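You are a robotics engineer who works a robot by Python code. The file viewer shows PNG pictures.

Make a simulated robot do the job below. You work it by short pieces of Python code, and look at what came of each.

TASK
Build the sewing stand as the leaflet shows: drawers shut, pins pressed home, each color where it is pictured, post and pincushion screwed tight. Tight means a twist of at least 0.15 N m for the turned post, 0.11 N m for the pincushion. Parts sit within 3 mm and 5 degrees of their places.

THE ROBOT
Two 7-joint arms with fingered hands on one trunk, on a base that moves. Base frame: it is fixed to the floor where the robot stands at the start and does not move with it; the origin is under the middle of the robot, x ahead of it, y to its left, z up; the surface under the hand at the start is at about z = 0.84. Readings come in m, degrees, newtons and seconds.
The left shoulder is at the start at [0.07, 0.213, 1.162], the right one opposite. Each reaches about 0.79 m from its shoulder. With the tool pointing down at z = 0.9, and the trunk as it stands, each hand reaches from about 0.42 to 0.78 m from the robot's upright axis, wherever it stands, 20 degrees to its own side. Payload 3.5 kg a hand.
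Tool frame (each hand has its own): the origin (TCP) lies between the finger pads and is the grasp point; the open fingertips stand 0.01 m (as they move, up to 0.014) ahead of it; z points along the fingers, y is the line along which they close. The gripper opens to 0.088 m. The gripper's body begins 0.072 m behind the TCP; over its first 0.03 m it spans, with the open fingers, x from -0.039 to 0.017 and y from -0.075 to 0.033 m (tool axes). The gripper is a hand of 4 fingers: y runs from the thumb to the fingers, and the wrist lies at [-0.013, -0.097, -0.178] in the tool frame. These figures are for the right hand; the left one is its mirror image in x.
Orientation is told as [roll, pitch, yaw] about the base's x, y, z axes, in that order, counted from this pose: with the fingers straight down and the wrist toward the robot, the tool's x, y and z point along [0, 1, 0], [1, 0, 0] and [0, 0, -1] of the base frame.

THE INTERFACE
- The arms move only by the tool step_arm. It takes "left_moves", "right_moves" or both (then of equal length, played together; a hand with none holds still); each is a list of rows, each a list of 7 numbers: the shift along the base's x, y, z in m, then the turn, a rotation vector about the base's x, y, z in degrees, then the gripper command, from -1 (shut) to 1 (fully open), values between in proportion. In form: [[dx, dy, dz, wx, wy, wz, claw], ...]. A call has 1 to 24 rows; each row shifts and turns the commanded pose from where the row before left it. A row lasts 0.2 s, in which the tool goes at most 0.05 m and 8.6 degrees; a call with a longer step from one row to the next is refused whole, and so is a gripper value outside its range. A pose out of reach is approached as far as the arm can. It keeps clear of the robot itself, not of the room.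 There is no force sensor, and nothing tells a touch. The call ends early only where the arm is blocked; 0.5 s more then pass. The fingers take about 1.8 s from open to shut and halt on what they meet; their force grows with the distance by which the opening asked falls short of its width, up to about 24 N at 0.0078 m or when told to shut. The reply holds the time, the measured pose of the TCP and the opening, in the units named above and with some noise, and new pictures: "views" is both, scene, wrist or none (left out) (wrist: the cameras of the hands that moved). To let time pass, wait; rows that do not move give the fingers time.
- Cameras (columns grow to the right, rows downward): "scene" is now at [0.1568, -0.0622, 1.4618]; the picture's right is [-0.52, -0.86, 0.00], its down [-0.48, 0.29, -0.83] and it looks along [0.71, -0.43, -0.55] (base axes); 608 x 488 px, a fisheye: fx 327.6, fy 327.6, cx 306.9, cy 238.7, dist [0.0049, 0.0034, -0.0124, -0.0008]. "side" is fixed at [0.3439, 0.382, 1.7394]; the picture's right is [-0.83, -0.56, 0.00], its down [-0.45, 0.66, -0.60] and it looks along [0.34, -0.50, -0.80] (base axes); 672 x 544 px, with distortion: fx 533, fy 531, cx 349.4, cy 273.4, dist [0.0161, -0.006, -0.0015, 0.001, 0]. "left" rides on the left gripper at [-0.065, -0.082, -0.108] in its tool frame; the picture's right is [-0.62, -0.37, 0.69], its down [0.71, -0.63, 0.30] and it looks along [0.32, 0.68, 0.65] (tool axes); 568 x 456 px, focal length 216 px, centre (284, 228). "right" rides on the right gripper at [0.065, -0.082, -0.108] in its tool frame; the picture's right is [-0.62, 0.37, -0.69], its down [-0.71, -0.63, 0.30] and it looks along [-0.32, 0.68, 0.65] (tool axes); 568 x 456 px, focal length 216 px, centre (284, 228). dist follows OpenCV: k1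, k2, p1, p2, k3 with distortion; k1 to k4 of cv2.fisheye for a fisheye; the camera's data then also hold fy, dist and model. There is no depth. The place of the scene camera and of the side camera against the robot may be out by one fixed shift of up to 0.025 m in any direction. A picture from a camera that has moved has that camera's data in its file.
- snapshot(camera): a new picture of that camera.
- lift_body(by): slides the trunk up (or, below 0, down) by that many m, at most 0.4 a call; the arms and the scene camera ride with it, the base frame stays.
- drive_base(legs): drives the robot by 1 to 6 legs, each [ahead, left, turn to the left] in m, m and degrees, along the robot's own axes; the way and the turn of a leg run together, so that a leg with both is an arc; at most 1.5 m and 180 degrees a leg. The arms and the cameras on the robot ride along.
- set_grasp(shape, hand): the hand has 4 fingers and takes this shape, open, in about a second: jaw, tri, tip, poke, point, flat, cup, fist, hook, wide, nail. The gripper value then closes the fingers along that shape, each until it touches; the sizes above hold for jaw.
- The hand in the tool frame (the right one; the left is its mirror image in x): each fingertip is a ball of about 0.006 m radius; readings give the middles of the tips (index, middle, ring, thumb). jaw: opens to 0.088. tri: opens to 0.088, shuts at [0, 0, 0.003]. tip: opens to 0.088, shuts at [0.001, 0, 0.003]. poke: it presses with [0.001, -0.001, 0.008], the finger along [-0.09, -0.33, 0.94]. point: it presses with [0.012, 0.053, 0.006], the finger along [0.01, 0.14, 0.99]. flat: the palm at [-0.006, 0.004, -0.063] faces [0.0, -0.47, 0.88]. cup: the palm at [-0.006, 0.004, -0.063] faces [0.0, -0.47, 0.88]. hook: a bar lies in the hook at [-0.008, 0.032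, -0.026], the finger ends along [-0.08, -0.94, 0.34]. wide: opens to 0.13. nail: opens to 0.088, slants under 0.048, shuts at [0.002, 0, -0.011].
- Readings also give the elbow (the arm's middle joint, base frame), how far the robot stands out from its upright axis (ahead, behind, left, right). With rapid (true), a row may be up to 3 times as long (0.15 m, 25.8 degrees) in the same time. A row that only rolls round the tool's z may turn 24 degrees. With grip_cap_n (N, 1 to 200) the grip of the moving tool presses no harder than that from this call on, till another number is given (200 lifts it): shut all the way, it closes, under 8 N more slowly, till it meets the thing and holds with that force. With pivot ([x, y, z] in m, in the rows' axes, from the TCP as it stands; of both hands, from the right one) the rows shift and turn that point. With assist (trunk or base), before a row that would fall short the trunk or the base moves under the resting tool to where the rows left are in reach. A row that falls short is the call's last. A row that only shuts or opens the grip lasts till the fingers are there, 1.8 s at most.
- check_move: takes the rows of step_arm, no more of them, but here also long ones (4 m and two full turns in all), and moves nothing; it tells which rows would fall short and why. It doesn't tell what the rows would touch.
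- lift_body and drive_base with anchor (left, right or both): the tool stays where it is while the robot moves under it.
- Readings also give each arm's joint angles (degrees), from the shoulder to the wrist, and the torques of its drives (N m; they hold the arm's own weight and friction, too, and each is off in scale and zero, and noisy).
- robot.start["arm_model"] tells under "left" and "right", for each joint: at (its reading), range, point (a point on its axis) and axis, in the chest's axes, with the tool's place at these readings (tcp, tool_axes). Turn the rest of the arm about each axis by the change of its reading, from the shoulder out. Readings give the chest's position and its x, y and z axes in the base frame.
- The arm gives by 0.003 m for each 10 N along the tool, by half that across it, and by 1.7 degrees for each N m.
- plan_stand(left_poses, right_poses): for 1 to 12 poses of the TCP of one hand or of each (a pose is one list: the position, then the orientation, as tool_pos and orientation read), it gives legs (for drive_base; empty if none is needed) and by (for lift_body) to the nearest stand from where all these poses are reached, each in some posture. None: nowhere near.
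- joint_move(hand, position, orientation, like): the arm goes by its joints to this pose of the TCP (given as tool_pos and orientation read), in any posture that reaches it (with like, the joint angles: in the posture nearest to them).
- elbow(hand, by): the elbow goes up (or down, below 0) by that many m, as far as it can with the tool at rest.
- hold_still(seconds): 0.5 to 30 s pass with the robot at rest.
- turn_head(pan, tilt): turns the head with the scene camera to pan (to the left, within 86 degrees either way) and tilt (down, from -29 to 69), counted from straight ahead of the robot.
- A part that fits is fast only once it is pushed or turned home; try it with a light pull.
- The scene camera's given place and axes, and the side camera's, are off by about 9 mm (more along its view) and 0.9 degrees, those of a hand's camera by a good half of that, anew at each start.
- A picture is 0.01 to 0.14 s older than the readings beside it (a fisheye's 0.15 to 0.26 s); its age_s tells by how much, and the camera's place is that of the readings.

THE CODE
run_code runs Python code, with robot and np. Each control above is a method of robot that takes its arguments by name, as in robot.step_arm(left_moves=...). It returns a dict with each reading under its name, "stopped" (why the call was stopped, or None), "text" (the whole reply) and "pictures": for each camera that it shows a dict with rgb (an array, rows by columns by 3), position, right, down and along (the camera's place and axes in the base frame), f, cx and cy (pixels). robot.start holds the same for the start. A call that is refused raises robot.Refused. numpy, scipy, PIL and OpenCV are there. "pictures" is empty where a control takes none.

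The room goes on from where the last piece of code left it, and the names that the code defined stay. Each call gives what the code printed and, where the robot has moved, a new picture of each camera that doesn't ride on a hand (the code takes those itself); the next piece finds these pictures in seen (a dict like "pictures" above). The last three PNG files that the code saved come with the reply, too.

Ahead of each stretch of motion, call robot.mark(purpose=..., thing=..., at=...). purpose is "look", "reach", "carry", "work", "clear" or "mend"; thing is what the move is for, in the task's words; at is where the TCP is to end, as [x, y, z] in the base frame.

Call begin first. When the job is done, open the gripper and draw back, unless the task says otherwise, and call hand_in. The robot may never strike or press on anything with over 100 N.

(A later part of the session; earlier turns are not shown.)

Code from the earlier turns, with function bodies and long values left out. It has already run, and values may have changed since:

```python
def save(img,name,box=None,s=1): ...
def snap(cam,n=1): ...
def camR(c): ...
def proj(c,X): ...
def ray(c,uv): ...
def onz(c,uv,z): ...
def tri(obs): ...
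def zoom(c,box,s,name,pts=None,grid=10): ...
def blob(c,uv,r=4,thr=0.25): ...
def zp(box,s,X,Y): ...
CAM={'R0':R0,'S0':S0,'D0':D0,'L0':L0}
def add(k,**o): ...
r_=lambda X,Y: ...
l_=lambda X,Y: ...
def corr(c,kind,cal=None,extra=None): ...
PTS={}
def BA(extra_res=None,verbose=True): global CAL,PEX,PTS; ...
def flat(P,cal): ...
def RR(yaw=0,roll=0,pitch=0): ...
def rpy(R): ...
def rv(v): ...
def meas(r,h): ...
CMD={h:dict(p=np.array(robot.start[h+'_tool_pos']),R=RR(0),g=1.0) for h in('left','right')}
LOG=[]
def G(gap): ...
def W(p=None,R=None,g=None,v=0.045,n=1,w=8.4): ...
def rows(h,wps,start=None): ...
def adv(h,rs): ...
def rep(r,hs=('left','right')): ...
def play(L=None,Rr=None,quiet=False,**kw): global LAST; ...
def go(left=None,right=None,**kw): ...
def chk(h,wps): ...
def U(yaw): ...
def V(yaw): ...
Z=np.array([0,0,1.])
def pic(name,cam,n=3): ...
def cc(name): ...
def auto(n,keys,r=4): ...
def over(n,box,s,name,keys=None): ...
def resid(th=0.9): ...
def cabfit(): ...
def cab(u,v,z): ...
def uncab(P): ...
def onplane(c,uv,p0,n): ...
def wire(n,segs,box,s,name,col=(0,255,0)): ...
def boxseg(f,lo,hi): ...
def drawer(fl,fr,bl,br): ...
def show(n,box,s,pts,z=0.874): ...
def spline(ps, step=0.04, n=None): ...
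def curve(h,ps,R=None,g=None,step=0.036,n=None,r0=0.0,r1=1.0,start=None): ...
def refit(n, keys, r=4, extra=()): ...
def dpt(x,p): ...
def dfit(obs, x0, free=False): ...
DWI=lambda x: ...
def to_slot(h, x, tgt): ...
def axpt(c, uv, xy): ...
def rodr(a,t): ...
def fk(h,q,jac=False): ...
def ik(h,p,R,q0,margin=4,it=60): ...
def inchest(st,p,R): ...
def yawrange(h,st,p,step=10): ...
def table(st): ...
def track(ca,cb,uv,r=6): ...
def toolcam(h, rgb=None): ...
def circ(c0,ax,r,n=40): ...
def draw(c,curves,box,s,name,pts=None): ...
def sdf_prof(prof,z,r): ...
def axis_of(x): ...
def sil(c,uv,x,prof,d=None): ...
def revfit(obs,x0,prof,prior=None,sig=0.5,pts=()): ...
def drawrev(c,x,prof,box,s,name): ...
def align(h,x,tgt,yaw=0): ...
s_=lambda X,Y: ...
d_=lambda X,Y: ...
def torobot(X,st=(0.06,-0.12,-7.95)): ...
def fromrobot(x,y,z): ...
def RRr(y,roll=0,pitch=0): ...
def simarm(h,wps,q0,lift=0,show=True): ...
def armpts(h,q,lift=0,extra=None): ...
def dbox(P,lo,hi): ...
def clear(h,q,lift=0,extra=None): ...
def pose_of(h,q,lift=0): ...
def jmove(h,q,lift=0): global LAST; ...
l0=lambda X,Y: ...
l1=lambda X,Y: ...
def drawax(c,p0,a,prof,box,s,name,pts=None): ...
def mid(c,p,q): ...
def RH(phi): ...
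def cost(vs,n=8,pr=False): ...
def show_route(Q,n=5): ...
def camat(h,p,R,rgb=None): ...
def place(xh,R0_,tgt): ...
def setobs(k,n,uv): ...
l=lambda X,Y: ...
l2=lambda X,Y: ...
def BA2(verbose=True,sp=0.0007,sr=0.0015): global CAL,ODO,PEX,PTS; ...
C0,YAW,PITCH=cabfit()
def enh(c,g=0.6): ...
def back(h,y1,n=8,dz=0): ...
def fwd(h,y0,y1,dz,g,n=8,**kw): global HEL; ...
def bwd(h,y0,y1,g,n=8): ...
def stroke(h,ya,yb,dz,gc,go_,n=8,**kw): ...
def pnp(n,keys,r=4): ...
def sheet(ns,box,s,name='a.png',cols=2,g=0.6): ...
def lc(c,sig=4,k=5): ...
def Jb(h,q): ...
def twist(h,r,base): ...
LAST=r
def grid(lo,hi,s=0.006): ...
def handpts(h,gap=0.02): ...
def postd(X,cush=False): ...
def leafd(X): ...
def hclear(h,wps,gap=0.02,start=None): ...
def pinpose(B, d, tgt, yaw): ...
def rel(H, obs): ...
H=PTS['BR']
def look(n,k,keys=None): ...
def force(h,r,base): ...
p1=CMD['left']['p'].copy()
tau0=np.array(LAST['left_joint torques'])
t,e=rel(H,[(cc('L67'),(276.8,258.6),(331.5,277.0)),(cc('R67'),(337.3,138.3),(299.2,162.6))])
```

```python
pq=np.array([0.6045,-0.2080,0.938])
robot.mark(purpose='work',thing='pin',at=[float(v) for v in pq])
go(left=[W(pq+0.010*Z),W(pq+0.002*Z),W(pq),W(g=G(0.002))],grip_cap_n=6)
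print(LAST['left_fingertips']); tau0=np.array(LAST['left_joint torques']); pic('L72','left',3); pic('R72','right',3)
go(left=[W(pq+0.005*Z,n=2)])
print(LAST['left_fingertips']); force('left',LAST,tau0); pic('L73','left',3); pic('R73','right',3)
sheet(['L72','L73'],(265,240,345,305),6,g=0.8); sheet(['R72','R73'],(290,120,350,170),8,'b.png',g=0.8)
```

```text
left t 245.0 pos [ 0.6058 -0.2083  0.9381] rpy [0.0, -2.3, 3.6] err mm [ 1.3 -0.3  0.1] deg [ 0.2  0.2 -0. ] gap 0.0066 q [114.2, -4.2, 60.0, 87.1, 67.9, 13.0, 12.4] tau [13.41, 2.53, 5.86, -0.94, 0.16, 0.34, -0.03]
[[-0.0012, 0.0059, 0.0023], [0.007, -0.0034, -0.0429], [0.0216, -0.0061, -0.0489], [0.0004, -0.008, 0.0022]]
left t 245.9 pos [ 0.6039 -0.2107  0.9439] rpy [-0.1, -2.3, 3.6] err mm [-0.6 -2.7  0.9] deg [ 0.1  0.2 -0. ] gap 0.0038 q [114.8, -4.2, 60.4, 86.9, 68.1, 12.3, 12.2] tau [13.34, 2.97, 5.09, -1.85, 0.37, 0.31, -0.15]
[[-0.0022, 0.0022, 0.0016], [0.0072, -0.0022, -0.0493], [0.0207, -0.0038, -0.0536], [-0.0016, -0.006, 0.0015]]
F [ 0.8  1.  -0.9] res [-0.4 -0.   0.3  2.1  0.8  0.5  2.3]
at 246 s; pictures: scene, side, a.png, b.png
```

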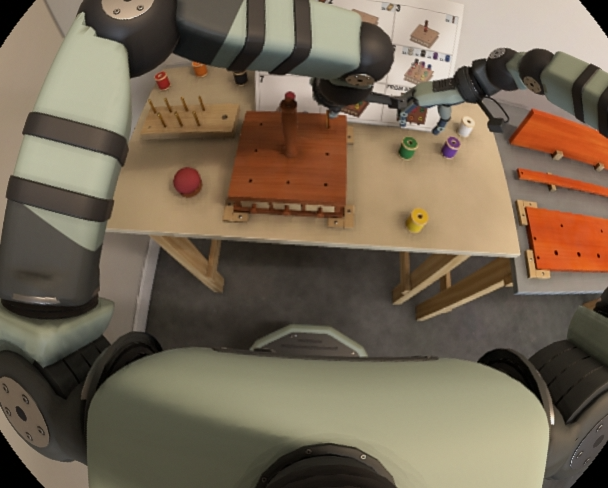

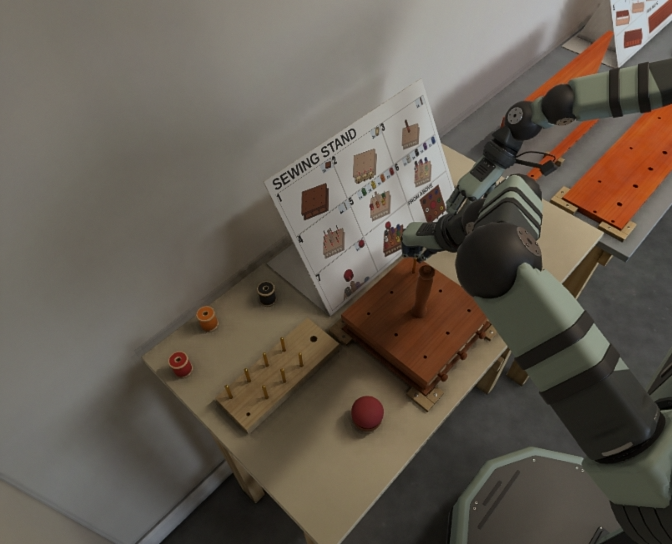

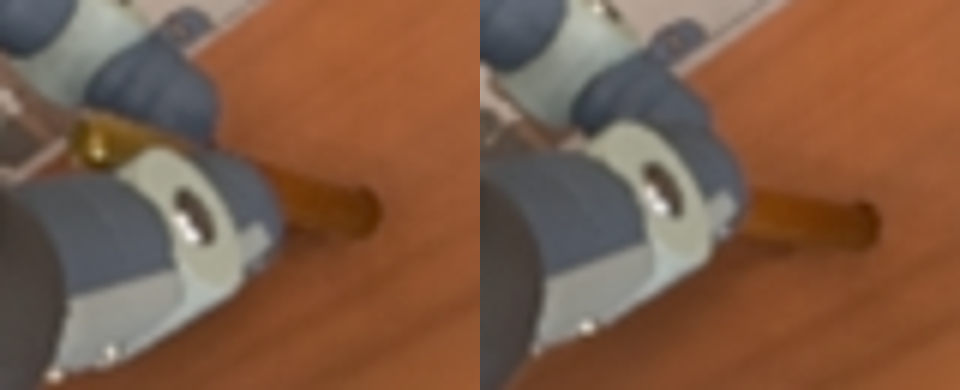

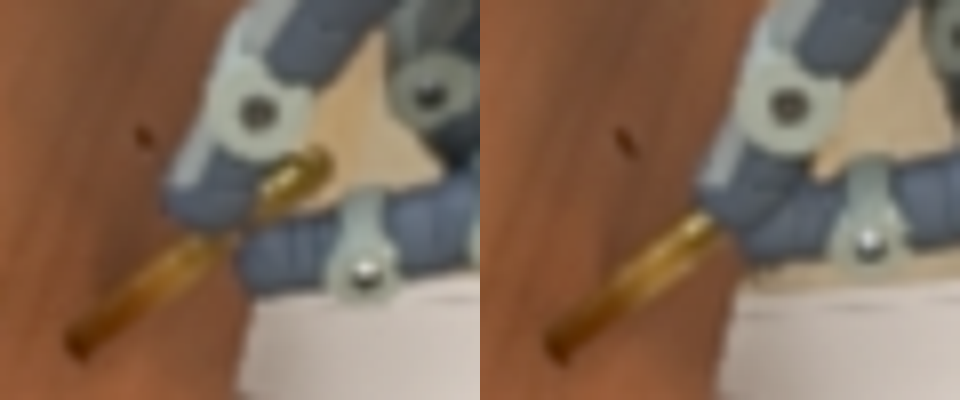

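```python
from scipy.ndimage import map_coordinates
def pinline(c,A,B,t0=0.1,t1=0.85,w=8,thr=0.33,ends=False):
    a=c['rgb'].astype(float); s=np.clip((thr-a[...,2]/(a[...,0]+1))/0.12,0,1); A=np.array(A,float); B=np.array(B,float)
    for it in range(3):
        d=(B-A); L=np.linalg.norm(d); d/=L; n=np.array([-d[1],d[0]]); o=np.arange(-w,w+.01,.25); ts=np.linspace(t0,t1,25); off=[];wd=[]
        for t in ts:
            P=A+t*L*d+o[:,None]*n; v=map_coordinates(s,[P[:,1],P[:,0]],order=1); off.append((v@o)/(v.sum()+1e-9)); wd.append(v.sum()*.25)
        k=np.polyfit(ts,off,1); A=A+np.polyval(k,0)*n; B=B+np.polyval(k,1)*n; w=max(6,w-1.5)
    d=(B-A); L=np.linalg.norm(d); d/=L
    tt=np.arange(-12,L+12,.25); v=np.mean([map_coordinates(s,(A+tt[:,None]*d+k_*n).T[::-1],order=1) for k_ in(-1,0,1)],0)
    i1=np.where(v>.5)[0]
    return A,B,A+tt[i1[0]]*d,A+tt[i1[-1]]*d,np.mean(wd)
def intool(uv,z,h='left'):
    c=toolcam(h); d=ray(c,uv); return c['position']+d*(z-c['position'][2])/d[2]
def rackpin(n,show=True):
    r=CAM[n]['read']; z=r['left_tool_pos'][2]; tc=toolcam('left',CAM[n]['rgb'])
    A,B=proj(tc,[[-.0005,0,z-.9055],[-.0005,0,z-.8622]])
    A,B,e0,e1,wd=pinline(tc,A,B,0.15,0.55); d=(B-A)/np.linalg.norm(B-A)
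    top=e0+3.3*d; base=e1-3.9*d
    T=intool(top,z-.9055); Bs=intool(base,z-.8622); M=T+(Bs-T)*(0.003-T[2])/(Bs[2]-T[2])
    print(n,'top',np.round(top,1),'base',np.round(base,1),'w',round(wd,1),'T',np.round(T*1000,1),'B',np.round(Bs*1000,1),'at tips',np.round(M[:2]*1000,1))
    if show: zoom(enh(tc,.8),(255,230,345,305),9,'a.png',[top,base,e0,e1],grid=5)
    return M,T,Bs
rackpin('L57',False); rackpin('L60')
RY=RR(YAW)
def topick(k,mids,yaw=YAW,first=None):
    R=RR(yaw); pg=(PTS[k]*0.6+PTS['u'+k[1:]]*0.4); pg[2]=0.893; pg=pg+0.0005*R[:,0]+POFF
    p0=CMD['left']['p'].copy(); wl=first or [W(g=G(0.019)),W(p0+0.018*Z)]
    st=dict(p=wl[-1]['p'],R=CMD['left']['R'],g=G(0.019))
    wl=wl+curve('left',mids+[pg+[-0.002,-0.004,0.042],pg+0.014*Z],R,step=0.042,r1=0.85,start=st)+[W(pg+0.004*Z),W(pg)]
    return wl,pg
POFF=np.array([0.0,0.0006,0])
wl,pg=topick('tf1',[cab(.085,-.06,.085),cab(.10,0,.095),cab(.105,.14,.085)]); print(len(wl),pg); hclear('left',wl,0.019)
```

```text
L57 top [309.  270.9] base [339.6 279.7] w 6.7 T [ 0.3 -0.9 17.9] B [ 1.5  0.1 61.2] at tips [-0.1 -1.3]
L60 top [280.5 263.5] base [320.4 275.4] w 7.9 T [ -0.7  -2.6 -12. ] B [ 0.8 -1.8 31.3] at tips [-0.2 -2.3]
17 [0.6899 0.1474 0.893 ]
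post [ 25  25  24  21  24  33  41  38  53  86 127 162 186 196 200 200 200] leaflet min 78
at 246 s; pictures: a.png
```

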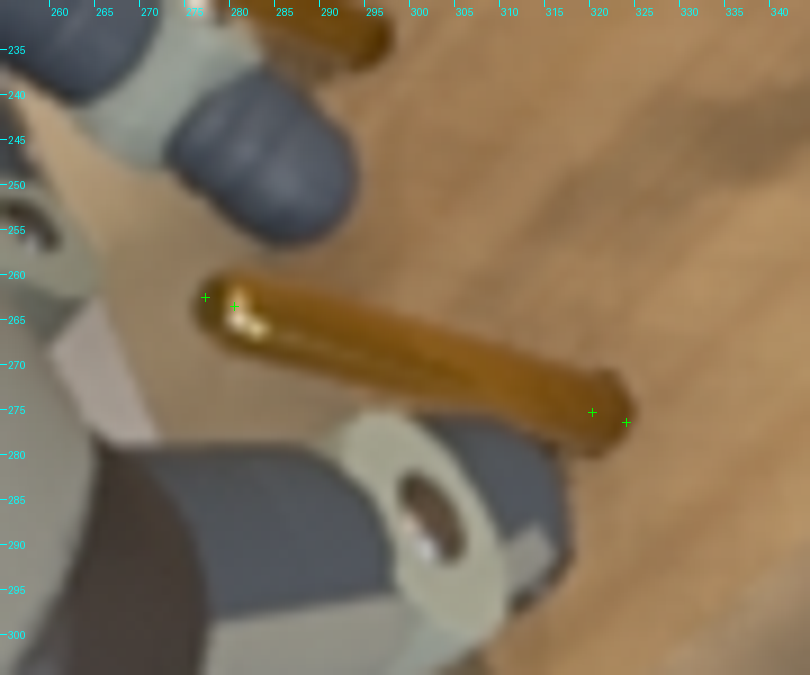

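```python
POFF=np.array([-0.0012,0.0004,0])
wl,pg=topick('tf1',[cab(.085,-.06,.085),cab(.10,0,.095),cab(.105,.14,.085)])
robot.mark(purpose='reach',thing='pin',at=[float(v) for v in pg])
go(left=wl)
pic('L74','left',3); M,T,Bs=rackpin('L74'); print(LAST['left_fingertips'])
pic('R74','right',4); DONE=['BR']; refit('R74',['FL','FM','FR','MR','BM'])
zoom(enh(cc('R74'),.7),(284,112,364,177),11,'b.png',proj(cc('R74'),[H+z*Z for z in(0,.048)]),grid=5)
```

```text
left t 250.8 pos [0.6887 0.1472 0.8934] rpy [-0.2, 0.1, -8.1] err mm [-0.  -0.   0.4] deg [-0.2  0.1  0.3] gap 0.0165 q [116.8, 52.3, 39.0, 89.7, 30.7, 5.8, -53.0] tau [11.4, -3.33, 7.06, -0.74, -0.67, 0.19, -0.02]
L74 top [280.  260.5] base [320.6 271.4] w 8.1 T [ -1.4  -0.8 -12.1] B [-1.1  0.4 31.2] at tips [-1.3 -0.4]
[[-0.0001, 0.0152, 0.0043], [0.0065, -0.0028, -0.0393], [0.0217, -0.0065, -0.0458], [0.0006, -0.016, 0.0029]]
R74 pre [[-0.8, -1.2], [-1.0, -1.2], [-1.2, -1.2], [-0.8, -0.9], [-0.7, -1.0]] ex [-0.5131 -0.2813 -0.2322] [ 0.1259 -0.0677 -0.0454]
at 251 s; pictures: scene, side, a.png, b.png
```

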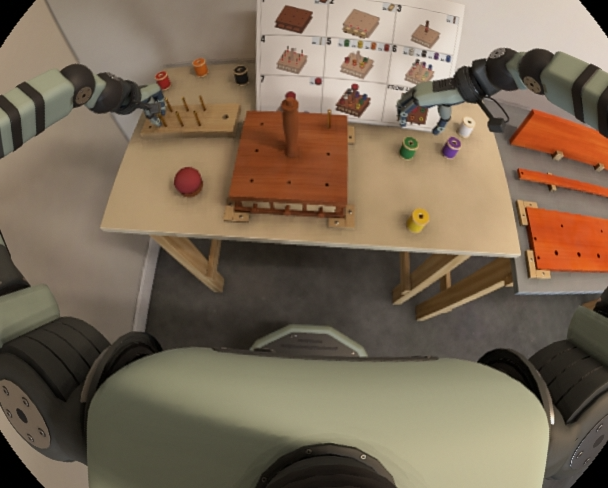

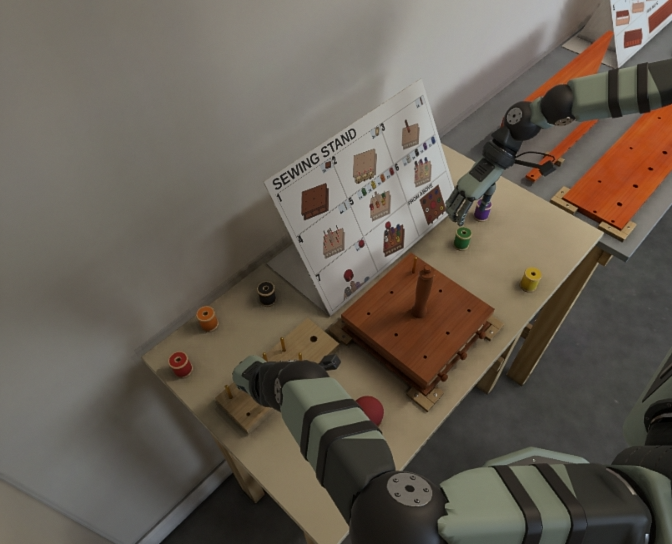

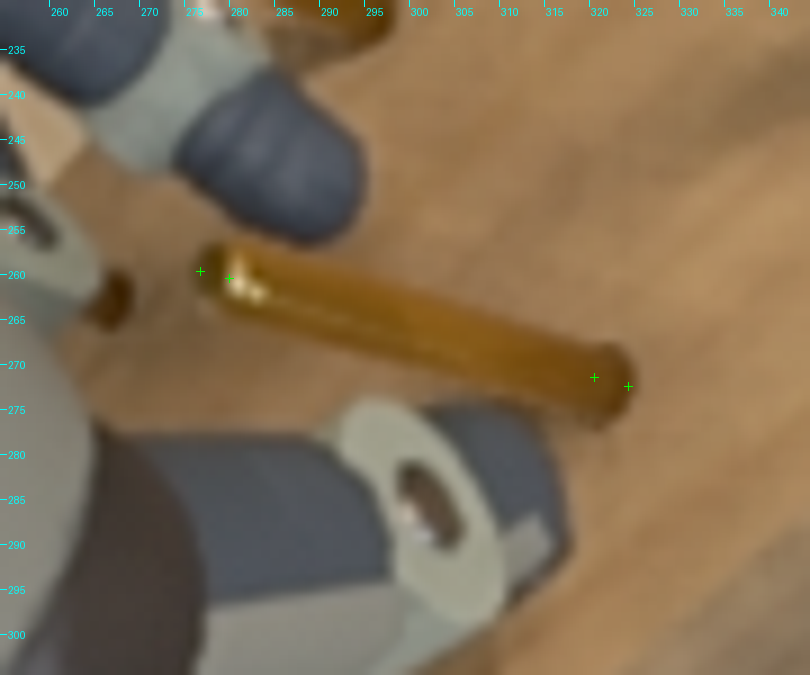

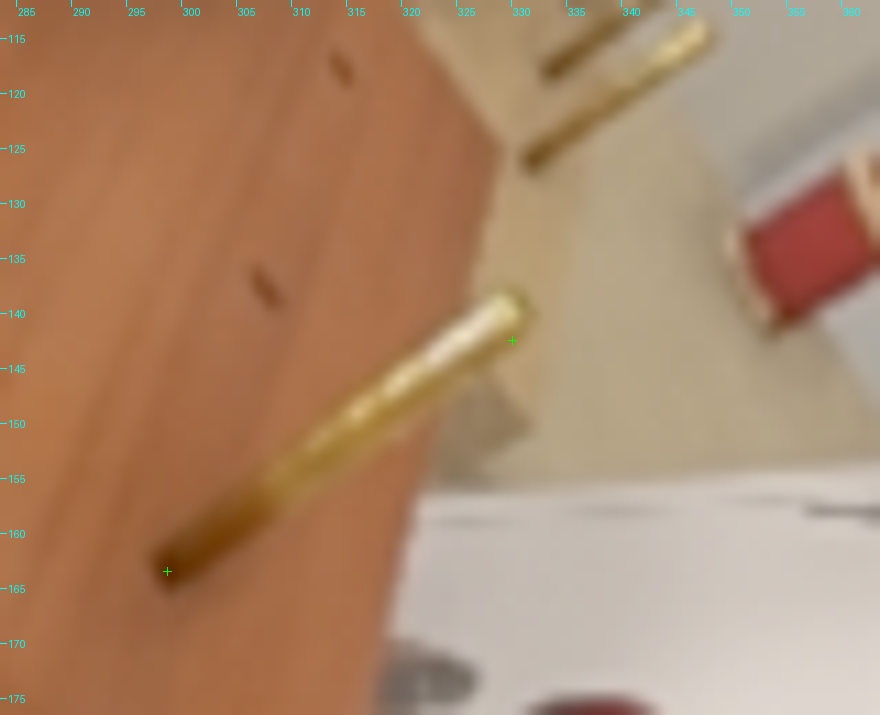

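```python
def inhand(n,show=True):
    tc=toolcam('left',CAM[n]['rgb']); A,B=proj(tc,[[-.0005,0,-.012],[-.0005,0,.047]])
    a=pinline(tc,A,B,0.62,0.95,w=7); d=(a[1]-a[0])/np.linalg.norm(a[1]-a[0]); bot=a[3]-2.8*d
    Bt=intool(bot,0.047); print(n,'bottom px',np.round(bot,1),'tool',np.round(Bt*1000,1),'w',round(a[4],1))
    if show: zoom(enh(tc,.8),(265,240,355,305),9,'a.png',[a[0],bot,a[3],B],grid=5)
    return Bt,bot
def pick(n,k):
    pg=CMD['left']['p'].copy()
    robot.mark(purpose='carry',thing='pin',at=[float(v) for v in PTS[k]+0.043*Z])
    go(left=[W(g=G(0.002)),W(pg+0.003*Z),W(pg+0.009*Z),W(pg+0.019*Z),W(pg+0.04*Z),W(pg+0.07*Z)],grip_cap_n=6)
    print(LAST['left_fingertips']); pic('L%d'%n,'left',3); return inhand('L%d'%n)
inhand('L63',False); inhand('L64',False)
Bt,bot=pick(75,'MR')
```

```text
L63 bottom px [331.2 277.5] tool [ 0.9 -0.7 47. ] w 5.1
L64 bottom px [338.3 281.3] tool [-2.2 -6.9 47. ] w 10.4
left t 253.3 pos [0.6888 0.1482 0.9625] rpy [-0.2, 0.1, -8.1] err mm [ 0.1  1.  -0.5] deg [-0.2  0.1  0.3] gap 0.0064 q [126.6, 53.2, 41.1, 91.3, 40.5, 1.1, -52.4] tau [11.84, -4.88, 7.18, -1.14, -0.77, 0.13, -0.05]
[[-0.0005, 0.0067, 0.0027], [0.0063, -0.002, -0.049], [0.0217, -0.0041, -0.0539], [0.0003, -0.0085, 0.0021]]
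L75 bottom px [331.6 277.2] tool [ 0.5 -0.7 47. ] w 5.6
at 253 s; pictures: scene, side, a.png
```

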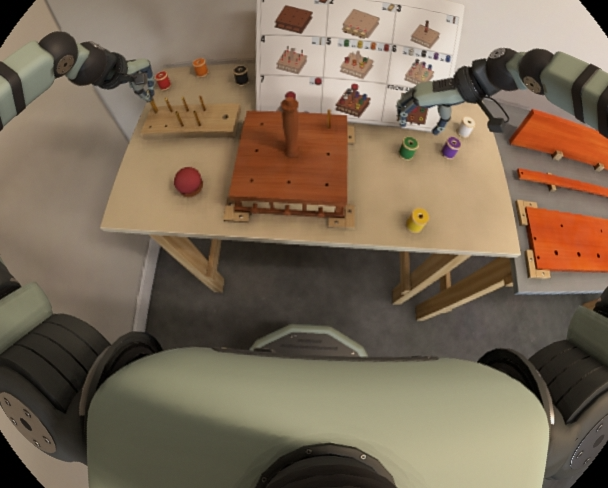

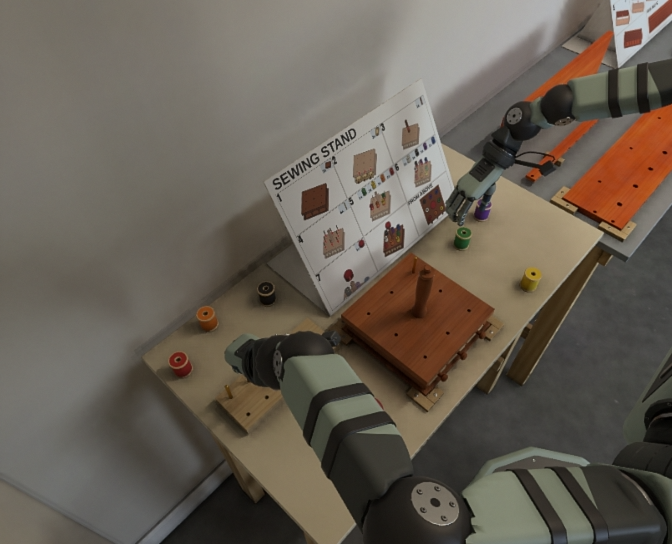

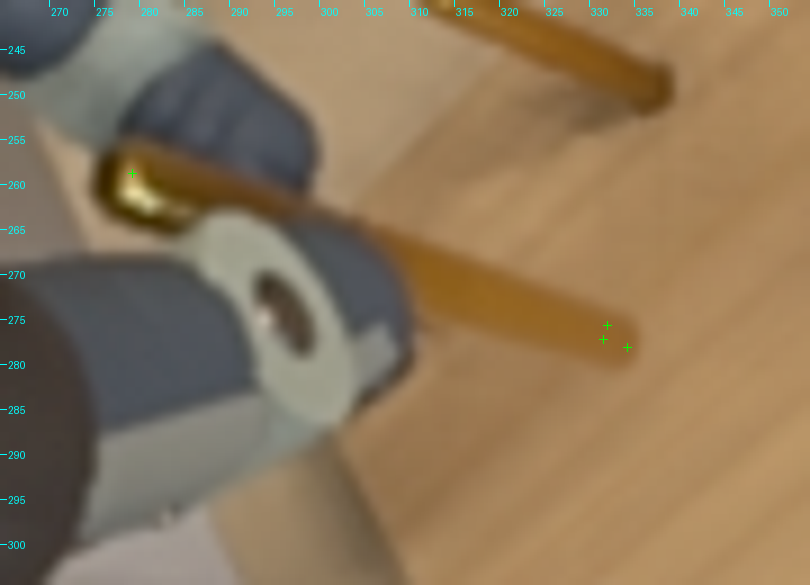

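```python
def tohole(k,mids,yaw,Bt,dt,off,hgt=0.004,run=True,r1=0.85):
    p,R=pinpose(np.array(Bt),np.array(dt),PTS[k]+hgt*Z+off,yaw)
    wl=curve('left',mids+[p+0.012*Z],R,step=0.042,r1=r1)+[W(p+0.003*Z),W(p)]
    print(len(wl),p); hclear('left',wl,0.006)
    for q in DONE:
        dm=min(max(np.linalg.norm(w['p'][:2]-PTS[q][:2])-0.006,w['p'][2]-0.047-0.957) for w in wl); 
        if dm<0.03: print(' pin',q,round(dm*1000))
    if run:
        robot.mark(purpose='carry',thing='pin',at=[float(v) for v in p-0.008*Z]); go(left=wl)
    return wl
wl=tohole('MR',[cab(.11,.15,.10),cab(.095,.02,.122),cab(.055,-.062,.122),cab(.008,-.074,.09)],YAW+4,(0,-.0015,.047),(.005,-.025,1),np.array([-.001,.0015,0]),run=False); chk('left',wl)
```

```text
16 [ 0.5403 -0.1973  0.9511]
post [177 152 127 101  76  61  61  40  29  20  25  24  22  11  11  11] leaflet min 83
 pin BR 18
every row is in reach
left fingertips at the last pose, as now bent (base frame): [[0.547, -0.199, 0.948], [0.538, -0.19, 1.0], [0.537, -0.176, 1.005], [0.532, -0.197, 0.949]]
at 253 s; pictures: scene, side
```

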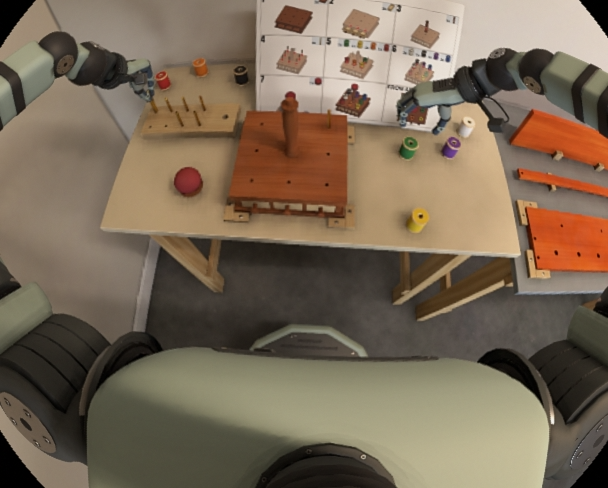

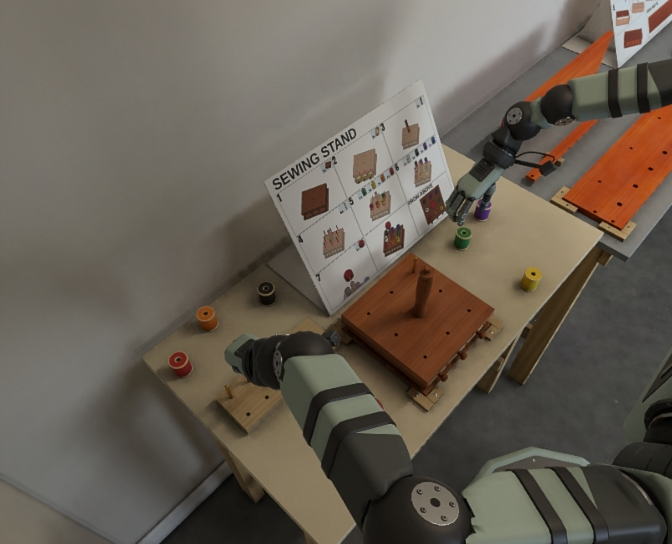

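```python
def look(n,k,keys=None):
    pic('L%d'%n,'left',4); pic('R%d'%n,'right',4)
    refit('R%d'%n,keys or [q for q in('FL','FM','FR','MR','BM','BR','BL') if q!=k and q not in DONE])
    cL=cc('L%d'%n); cR=cc('R%d'%n); H=PTS[k]
    zoom(enh(cL,.7),(265,240,355,305),10,'a.png',grid=5)
    u=proj(cR,H)[0].astype(int); box=(u[0]-15,max(0,u[1]-55),u[0]+65,u[1]+15)
    zoom(enh(cR,.7),box,11,'b.png',proj(cR,[H+z*Z for z in(0,.064)]),grid=5); print(proj(cL,H),proj(cR,H),box)
robot.mark(purpose='carry',thing='pin',at=[0.5403,-0.1973,0.943]); go(left=wl)
look(76,'MR')
```

```text
left t 257.5 pos [ 0.5409 -0.1974  0.954 ] rpy [-0.4, -1.5, -4.3] err mm [ 0.6 -0.1  2.9] deg [-0.1 -0.1  0.1] gap 0.0064 q [121.0, 0.2, 62.0, 107.4, 67.0, 14.9, 19.4] tau [12.35, 3.11, 5.49, -1.06, 0.18, 0.37, -0.05]
R76 pre [[-1.6, -2.0], [-1.7, -1.8], [-2.1, -1.7], [-1.0, -1.2], [3.0, -0.7]] ex [-0.9962 -0.1154 -1.018 ] [ 0.1519 -0.0801 -0.0647]
[[337.0436 279.0526]] [[261.9085 121.4508]] (np.int64(246), np.int64(66), np.int64(326), np.int64(136))
at 258 s; pictures: scene, side, a.png, b.png
```

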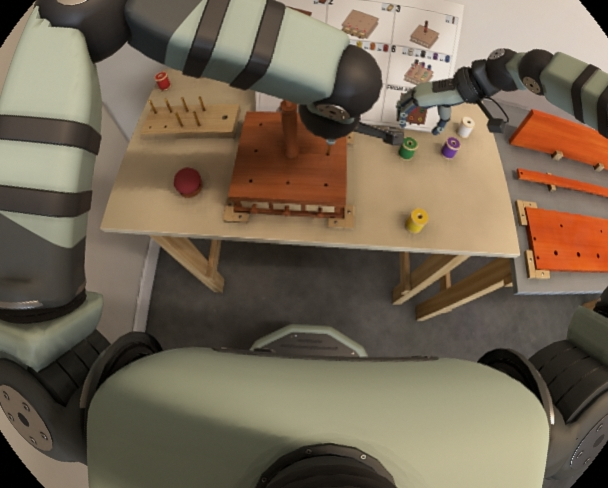

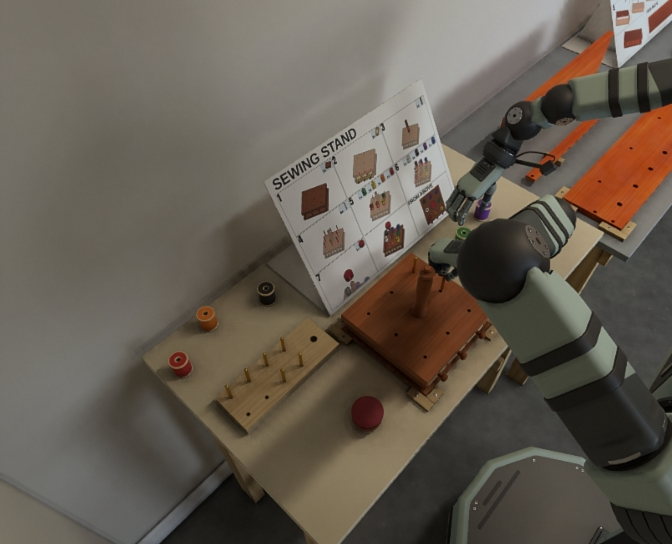

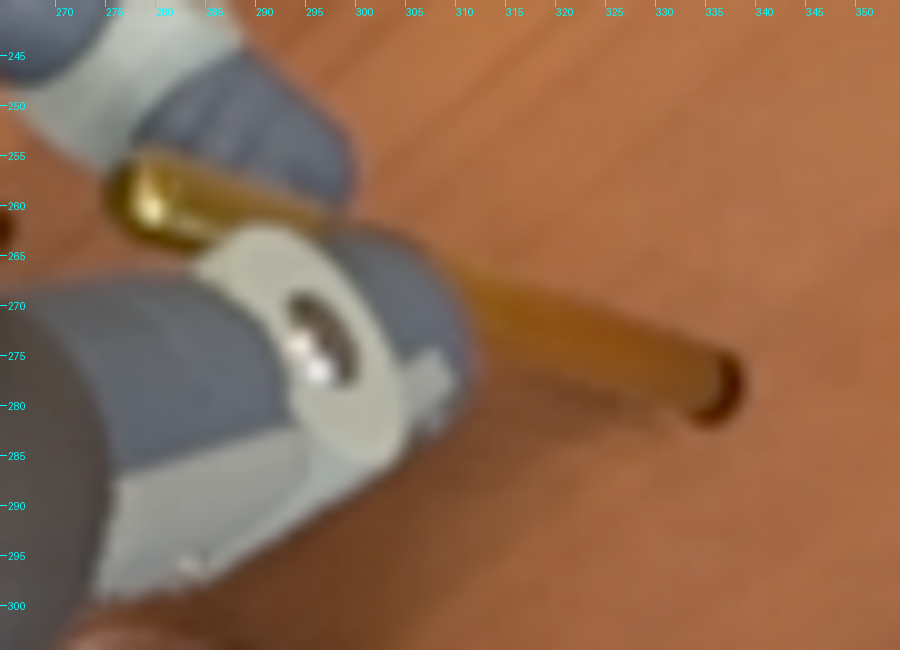

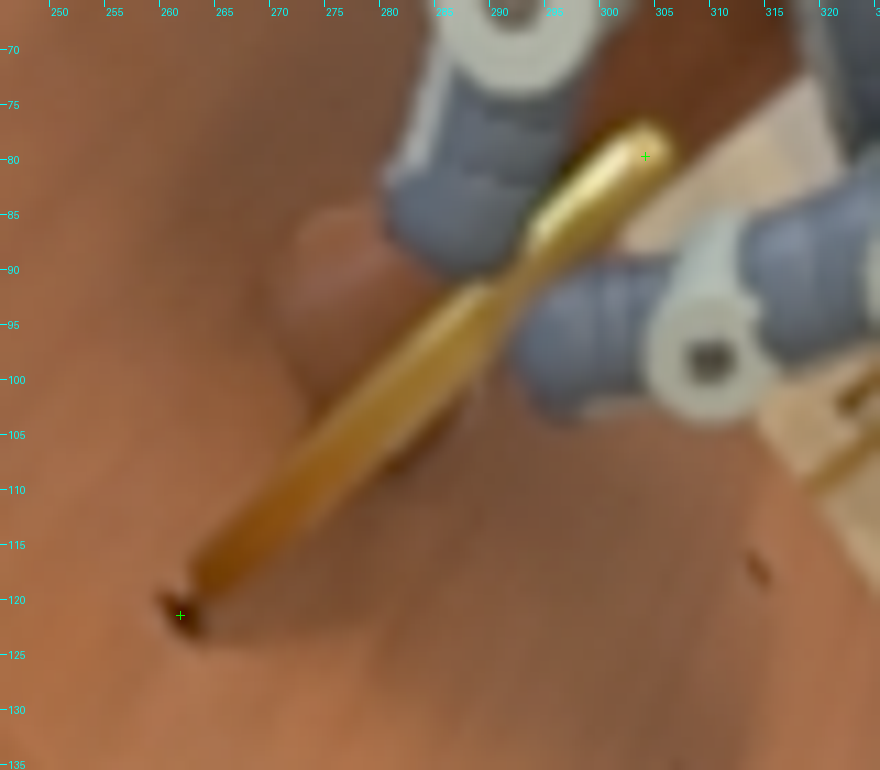

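```python
def off2(n,k,hL,bL_,tL,hR,bR_,tR,cam2='R'):
    cL=cc('L%d'%n); cR=cc(cam2+'%d'%n); H=PTS[k]
    b,e=rel(H,[(cL,bL_,hL),(cR,bR_,hR)]); t,e2=rel(H,[(cL,tL,hL),(cR,tR,hR)])
    print('bottom',np.round(b*1000,1),e,'top',np.round(t*1000,1),e2,'len',round(np.linalg.norm(t-b)*1000,1),'tilt',np.round(np.degrees((t-b)[:2]/(t-b)[2]),1)); return b,t
b,t=off2(76,'MR',(335.6,278.5),(333.4,277.5),(278.5,259.5),(261.9,121.5),(264.6,118.3),(304.3,78.8))
```

```text
bottom [-0.9 -0.9  5.7] [array([-0.3, -0.2]), array([-0.3, -0.1])] top [-0.7 -0.9 65.1] [array([0.2, 0.2]), array([ 0.1, -0. ])] len 59.4 tilt [0.2 0.1]
at 258 s; pictures: none, as the robot has not moved
```

```python
def insert(b,depth=0.0035,k=0.9):
    p1=CMD['left']['p']-k*np.r_[b[:2],0]; tau=np.array(LAST['left_joint torques'])
    go(left=[W(p1-max(b[2]-0.003,0)*0.7*Z),W(p1-(b[2]-0.001)*Z),W(p1-(b[2]+depth)*Z,n=2)]); print(LAST['left_fingertips']); force('left',LAST,tau)
insert(b); look(77,'MR')
```

```text
left t 258.6 pos [ 0.5408 -0.1971  0.945 ] rpy [-0.5, -1.6, -4.2] err mm [-0.3 -0.7  3.1] deg [-0.2 -0.2  0.2] gap 0.0065 q [119.6, 0.3, 61.9, 107.0, 67.2, 16.3, 19.1] tau [9.97, 2.6, 4.87, -0.28, 0.01, -0.11, -0.11]
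[[-0.0005, 0.0067, 0.0027], [0.0063, -0.002, -0.049], [0.0211, -0.0032, -0.055], [-0.001, -0.0071, 0.002]]
F [-0.2 -0.  -4.8] res [ 0.7 -0.1 -0.7  0.  -0.1 -0.3  0.5]
R77 pre [[-1.6, -2.2], [-1.8, -2.3], [-2.1, -2.0], [-1.0, -1.4], [5.5, -0.9]] ex [-0.9659 -0.1291 -1.2849] [ 0.1814 -0.0804 -0.0667]
[[333.0457 278.701 ]] [[262.0509 121.7992]] (np.int64(247), np.int64(66), np.int64(327), np.int64(136))
at 259 s; pictures: scene, side, a.png, b.png
```

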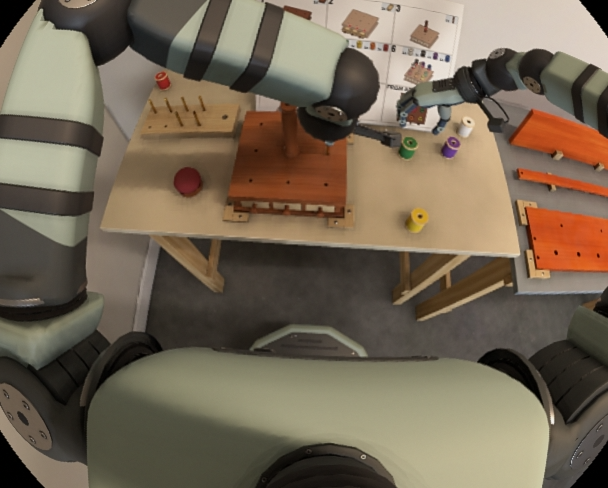

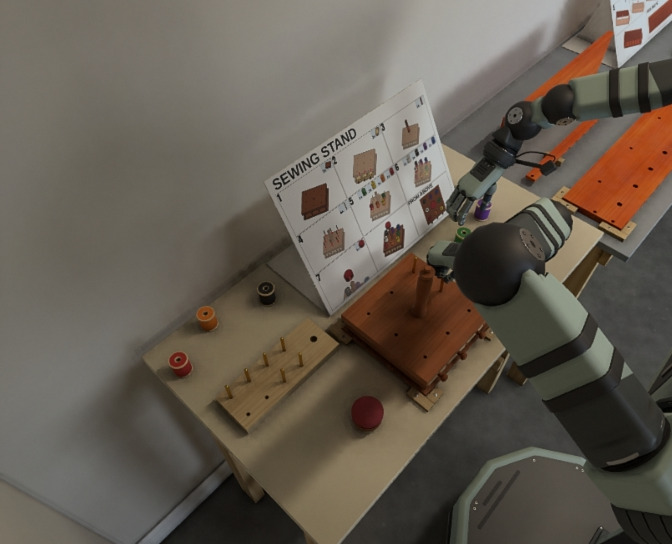

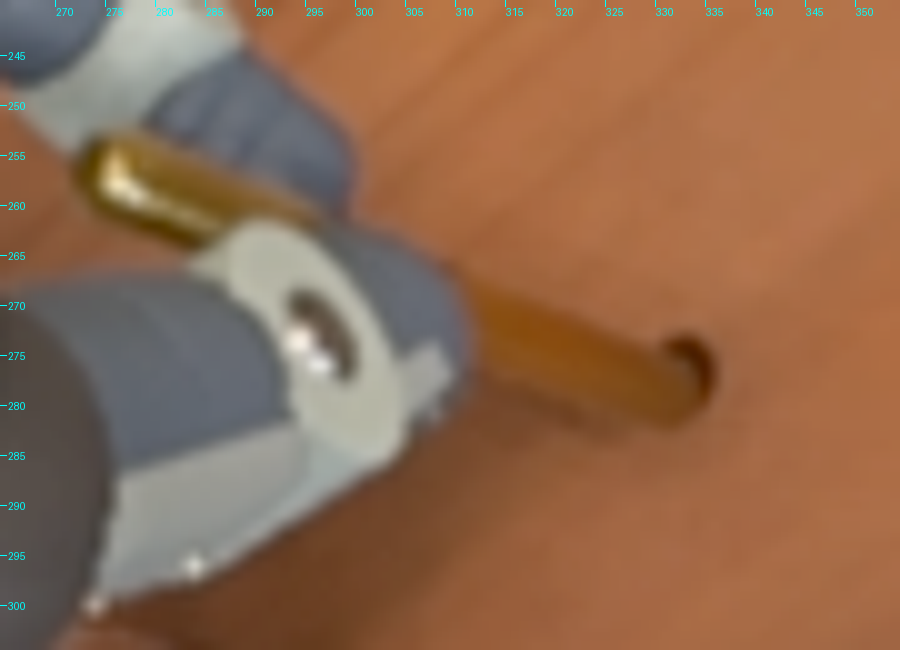

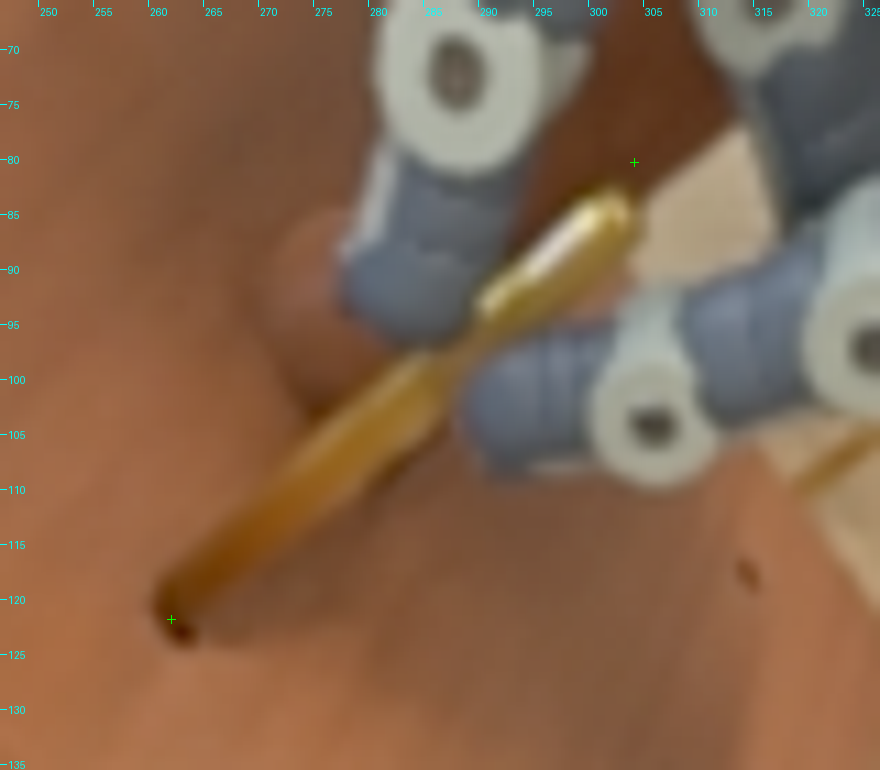

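```python
b,t=off2(77,'MR',(332.8,276.7),(331.6,278.7),(275.7,256.5),(262.0,121.8),(261.4,120.3),(302.3,84.8))
cL=cc('L77'); print(onz(cL,(331.6,278.7),0.9002)-onz(cL,(332.8,276.7),0.9002))
for r,c in LOG[-16:]:
    print(r['time'],np.round(c['left']['p']*1000,1),np.round((np.array(r['left_tool_pos'])-c['left']['p'])*1000,1))
```

```text
bottom [-0.9  1.6  0.1] [array([0.4, 0.4]), array([0.3, 0.1])] top [ 1.6 -0.3 60.1] [array([-0.2, -0.1]), array([-0.2, -0. ])] len 60.1 tilt [ 2.4 -1.9]
[-0.0004  0.0018  0.    ]
222.4 [697.7 189.3 901. ] [ 1.5 -1.4 -0.2]
223.7 [697.7 189.3 969. ] [ 1.7 -0.6  0.9]
227.3 [ 606.3 -208.2  955.2] [ 1.9 -3.4  2.2]
228.8 [ 604.1 -203.4  947.6] [ 0.9 -0.2  1.6]
229.5 [ 604.7 -206.4  947.6] [ 1.3 -0.2  1. ]
230.2 [ 604.4 -206.8  941.6] [ 1.  -1.5  1.5]
233.3 [ 605.  -207.6  967.5] [ 1.3  0.7 -0.5]
234.6 [ 605.  -207.6  956.5] [1.3 0.6 5.7]
235.7 [ 605.  -207.6  948.5] [1.9 1.6 4.7]
243.0 [ 605.  -207.6  964.5] [ 1.  -0.7 -1.6]
245.0 [ 604.5 -208.   938. ] [ 1.3 -0.3  0.1]
245.9 [ 604.5 -208.   943. ] [-0.6 -2.7  0.9]
250.8 [688.7 147.2 893. ] [-0.  -0.   0.4]
253.3 [688.7 147.2 963. ] [ 0.1  1.  -0.5]
257.5 [ 540.3 -197.3  951.1] [ 0.6 -0.1  2.9]
258.6 [ 541.1 -196.4  941.9] [-0.3 -0.7  3.1]
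at 259 s; pictures: none, as the robot has not moved
```

```python
p1=CMD['left']['p'].copy()
robot.mark(purpose='mend',thing='pin',at=[float(v) for v in p1])
go(left=[W(p1+0.004*Z),W(p1+[0.0003,-0.0014,0.0052])])
look(78,'MR',['FL','FM','FR','BM'])
```

```text
left t 259.5 pos [ 0.5425 -0.1976  0.9487] rpy [-0.5, -1.5, -4.3] err mm [1.1 0.2 1.6] deg [-0.2 -0.1  0.1] gap 0.0054 q [120.1, 0.3, 62.2, 107.0, 67.4, 15.6, 19.1] tau [12.21, 2.55, 5.77, -0.98, 0.23, 0.35, -0.03]
R78 pre [[-1.5, -1.9], [-1.6, -1.6], [-2.0, -1.6], [-1.1, -1.3]] ex [-0.889  -0.2402 -0.3048] [ 0.2059 -0.1019 -0.0906]
[[335.3325 277.9589]] [[261.9326 121.5602]] (np.int64(246), np.int64(66), np.int64(326), np.int64(136))
at 259 s; pictures: scene, side, a.png, b.png
```

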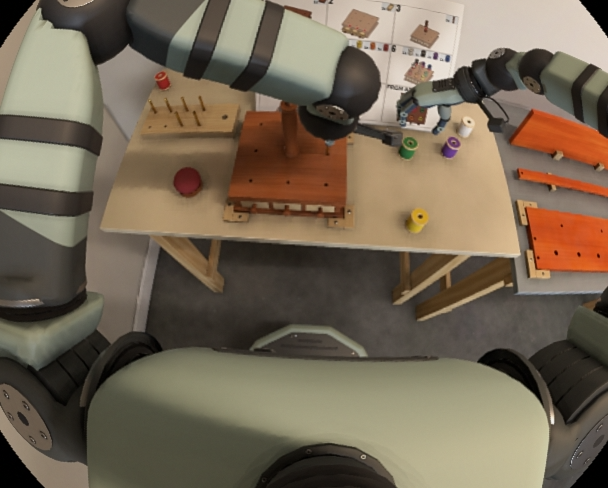

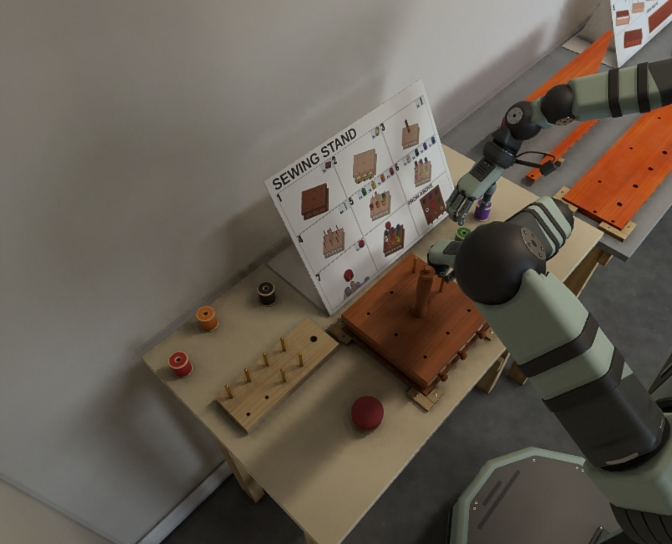

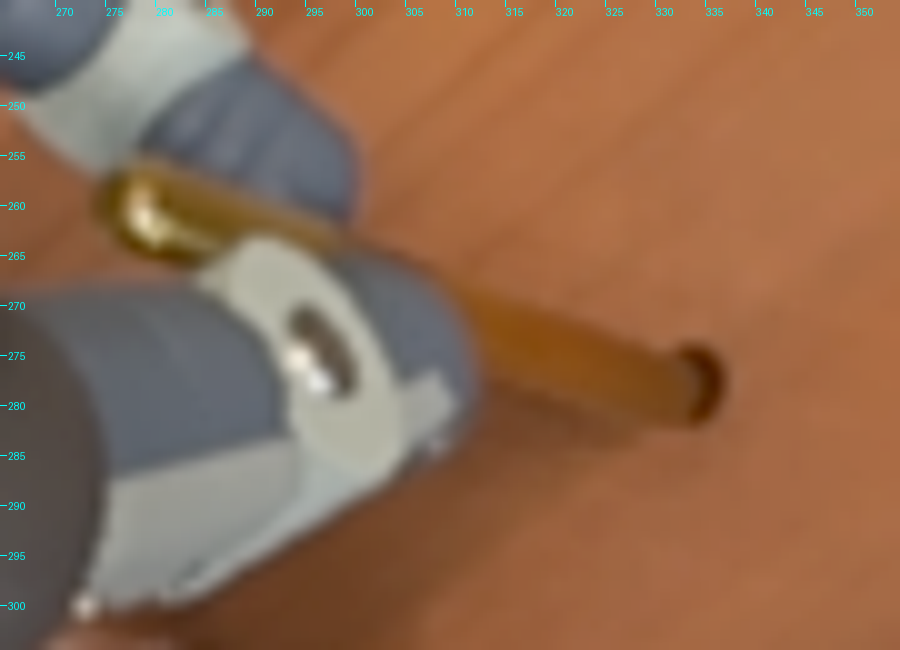

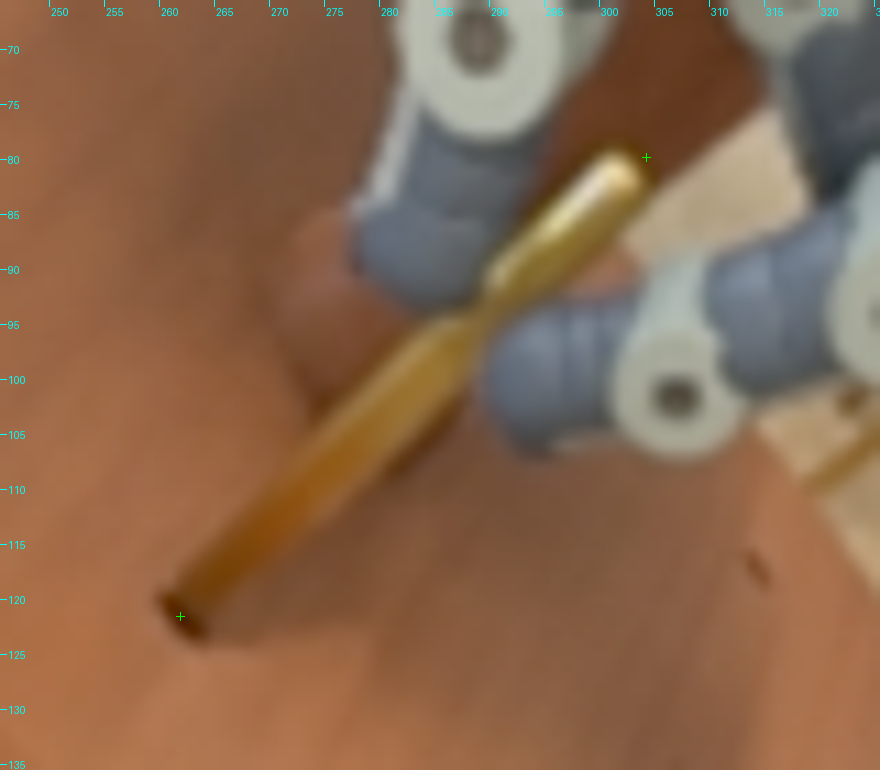

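```python
b,t=off2(78,'MR',(333.7,277.9),(331.7,278.4),(277.8,260.7),(261.9,121.6),(263.1,119.5),(301.8,81.4))
def latL(n,k,hL,bL_,hgt):
    cL=cc('L%d'%n); return np.round((onz(cL,bL_,0.9002+hgt)-onz(cL,hL,0.9002))*1000,1)
for hg in(0.002,0.003): print(latL(78,'MR',(333.7,277.9),(331.7,278.4),hg))
print(latL(66,'BR',(335.6,277.4),(333.5,277.4),0.0015))
```

```text
bottom [-0.6  0.6  2.6] [array([0., 0.]), array([-0., -0.])] top [-0.4  0.3 61.4] [array([0.1, 0.1]), array([ 0.1, -0. ])] len 58.7 tilt [ 0.1 -0.4]
[-0.2  0.9  2. ]
[-0.8  0.5  3. ]
[0.3 0.9 1.5]
at 259 s; pictures: none, as the robot has not moved
```

```python
p1=CMD['left']['p']+[0.0005,-0.0006,-0.0015]
go(left=[W(p1)])
look(79,'MR',['FL','FM','FR','BM'])
```

```text
left t 260.0 pos [ 0.5403 -0.197   0.946 ] rpy [-0.5, -1.5, -4.3] err mm [-1.6  1.4  0.4] deg [-0.2 -0.1  0.1] gap 0.0057 q [119.9, 0.2, 62.1, 106.9, 67.3, 15.7, 19.1] tau [11.51, 2.37, 5.73, -1.28, 0.21, 0.43, 0.0]
R79 pre [[-1.6, -2.1], [-1.5, -1.8], [-2.0, -1.9], [-0.9, -1.2]] ex [-0.7918 -0.1882 -0.6175] [ 0.2062 -0.1177 -0.0798]
[[333.2818 279.6201]] [[261.8666 121.554 ]] (np.int64(246), np.int64(66), np.int64(326), np.int64(136))
at 260 s; pictures: scene, side, a.png, b.png
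```

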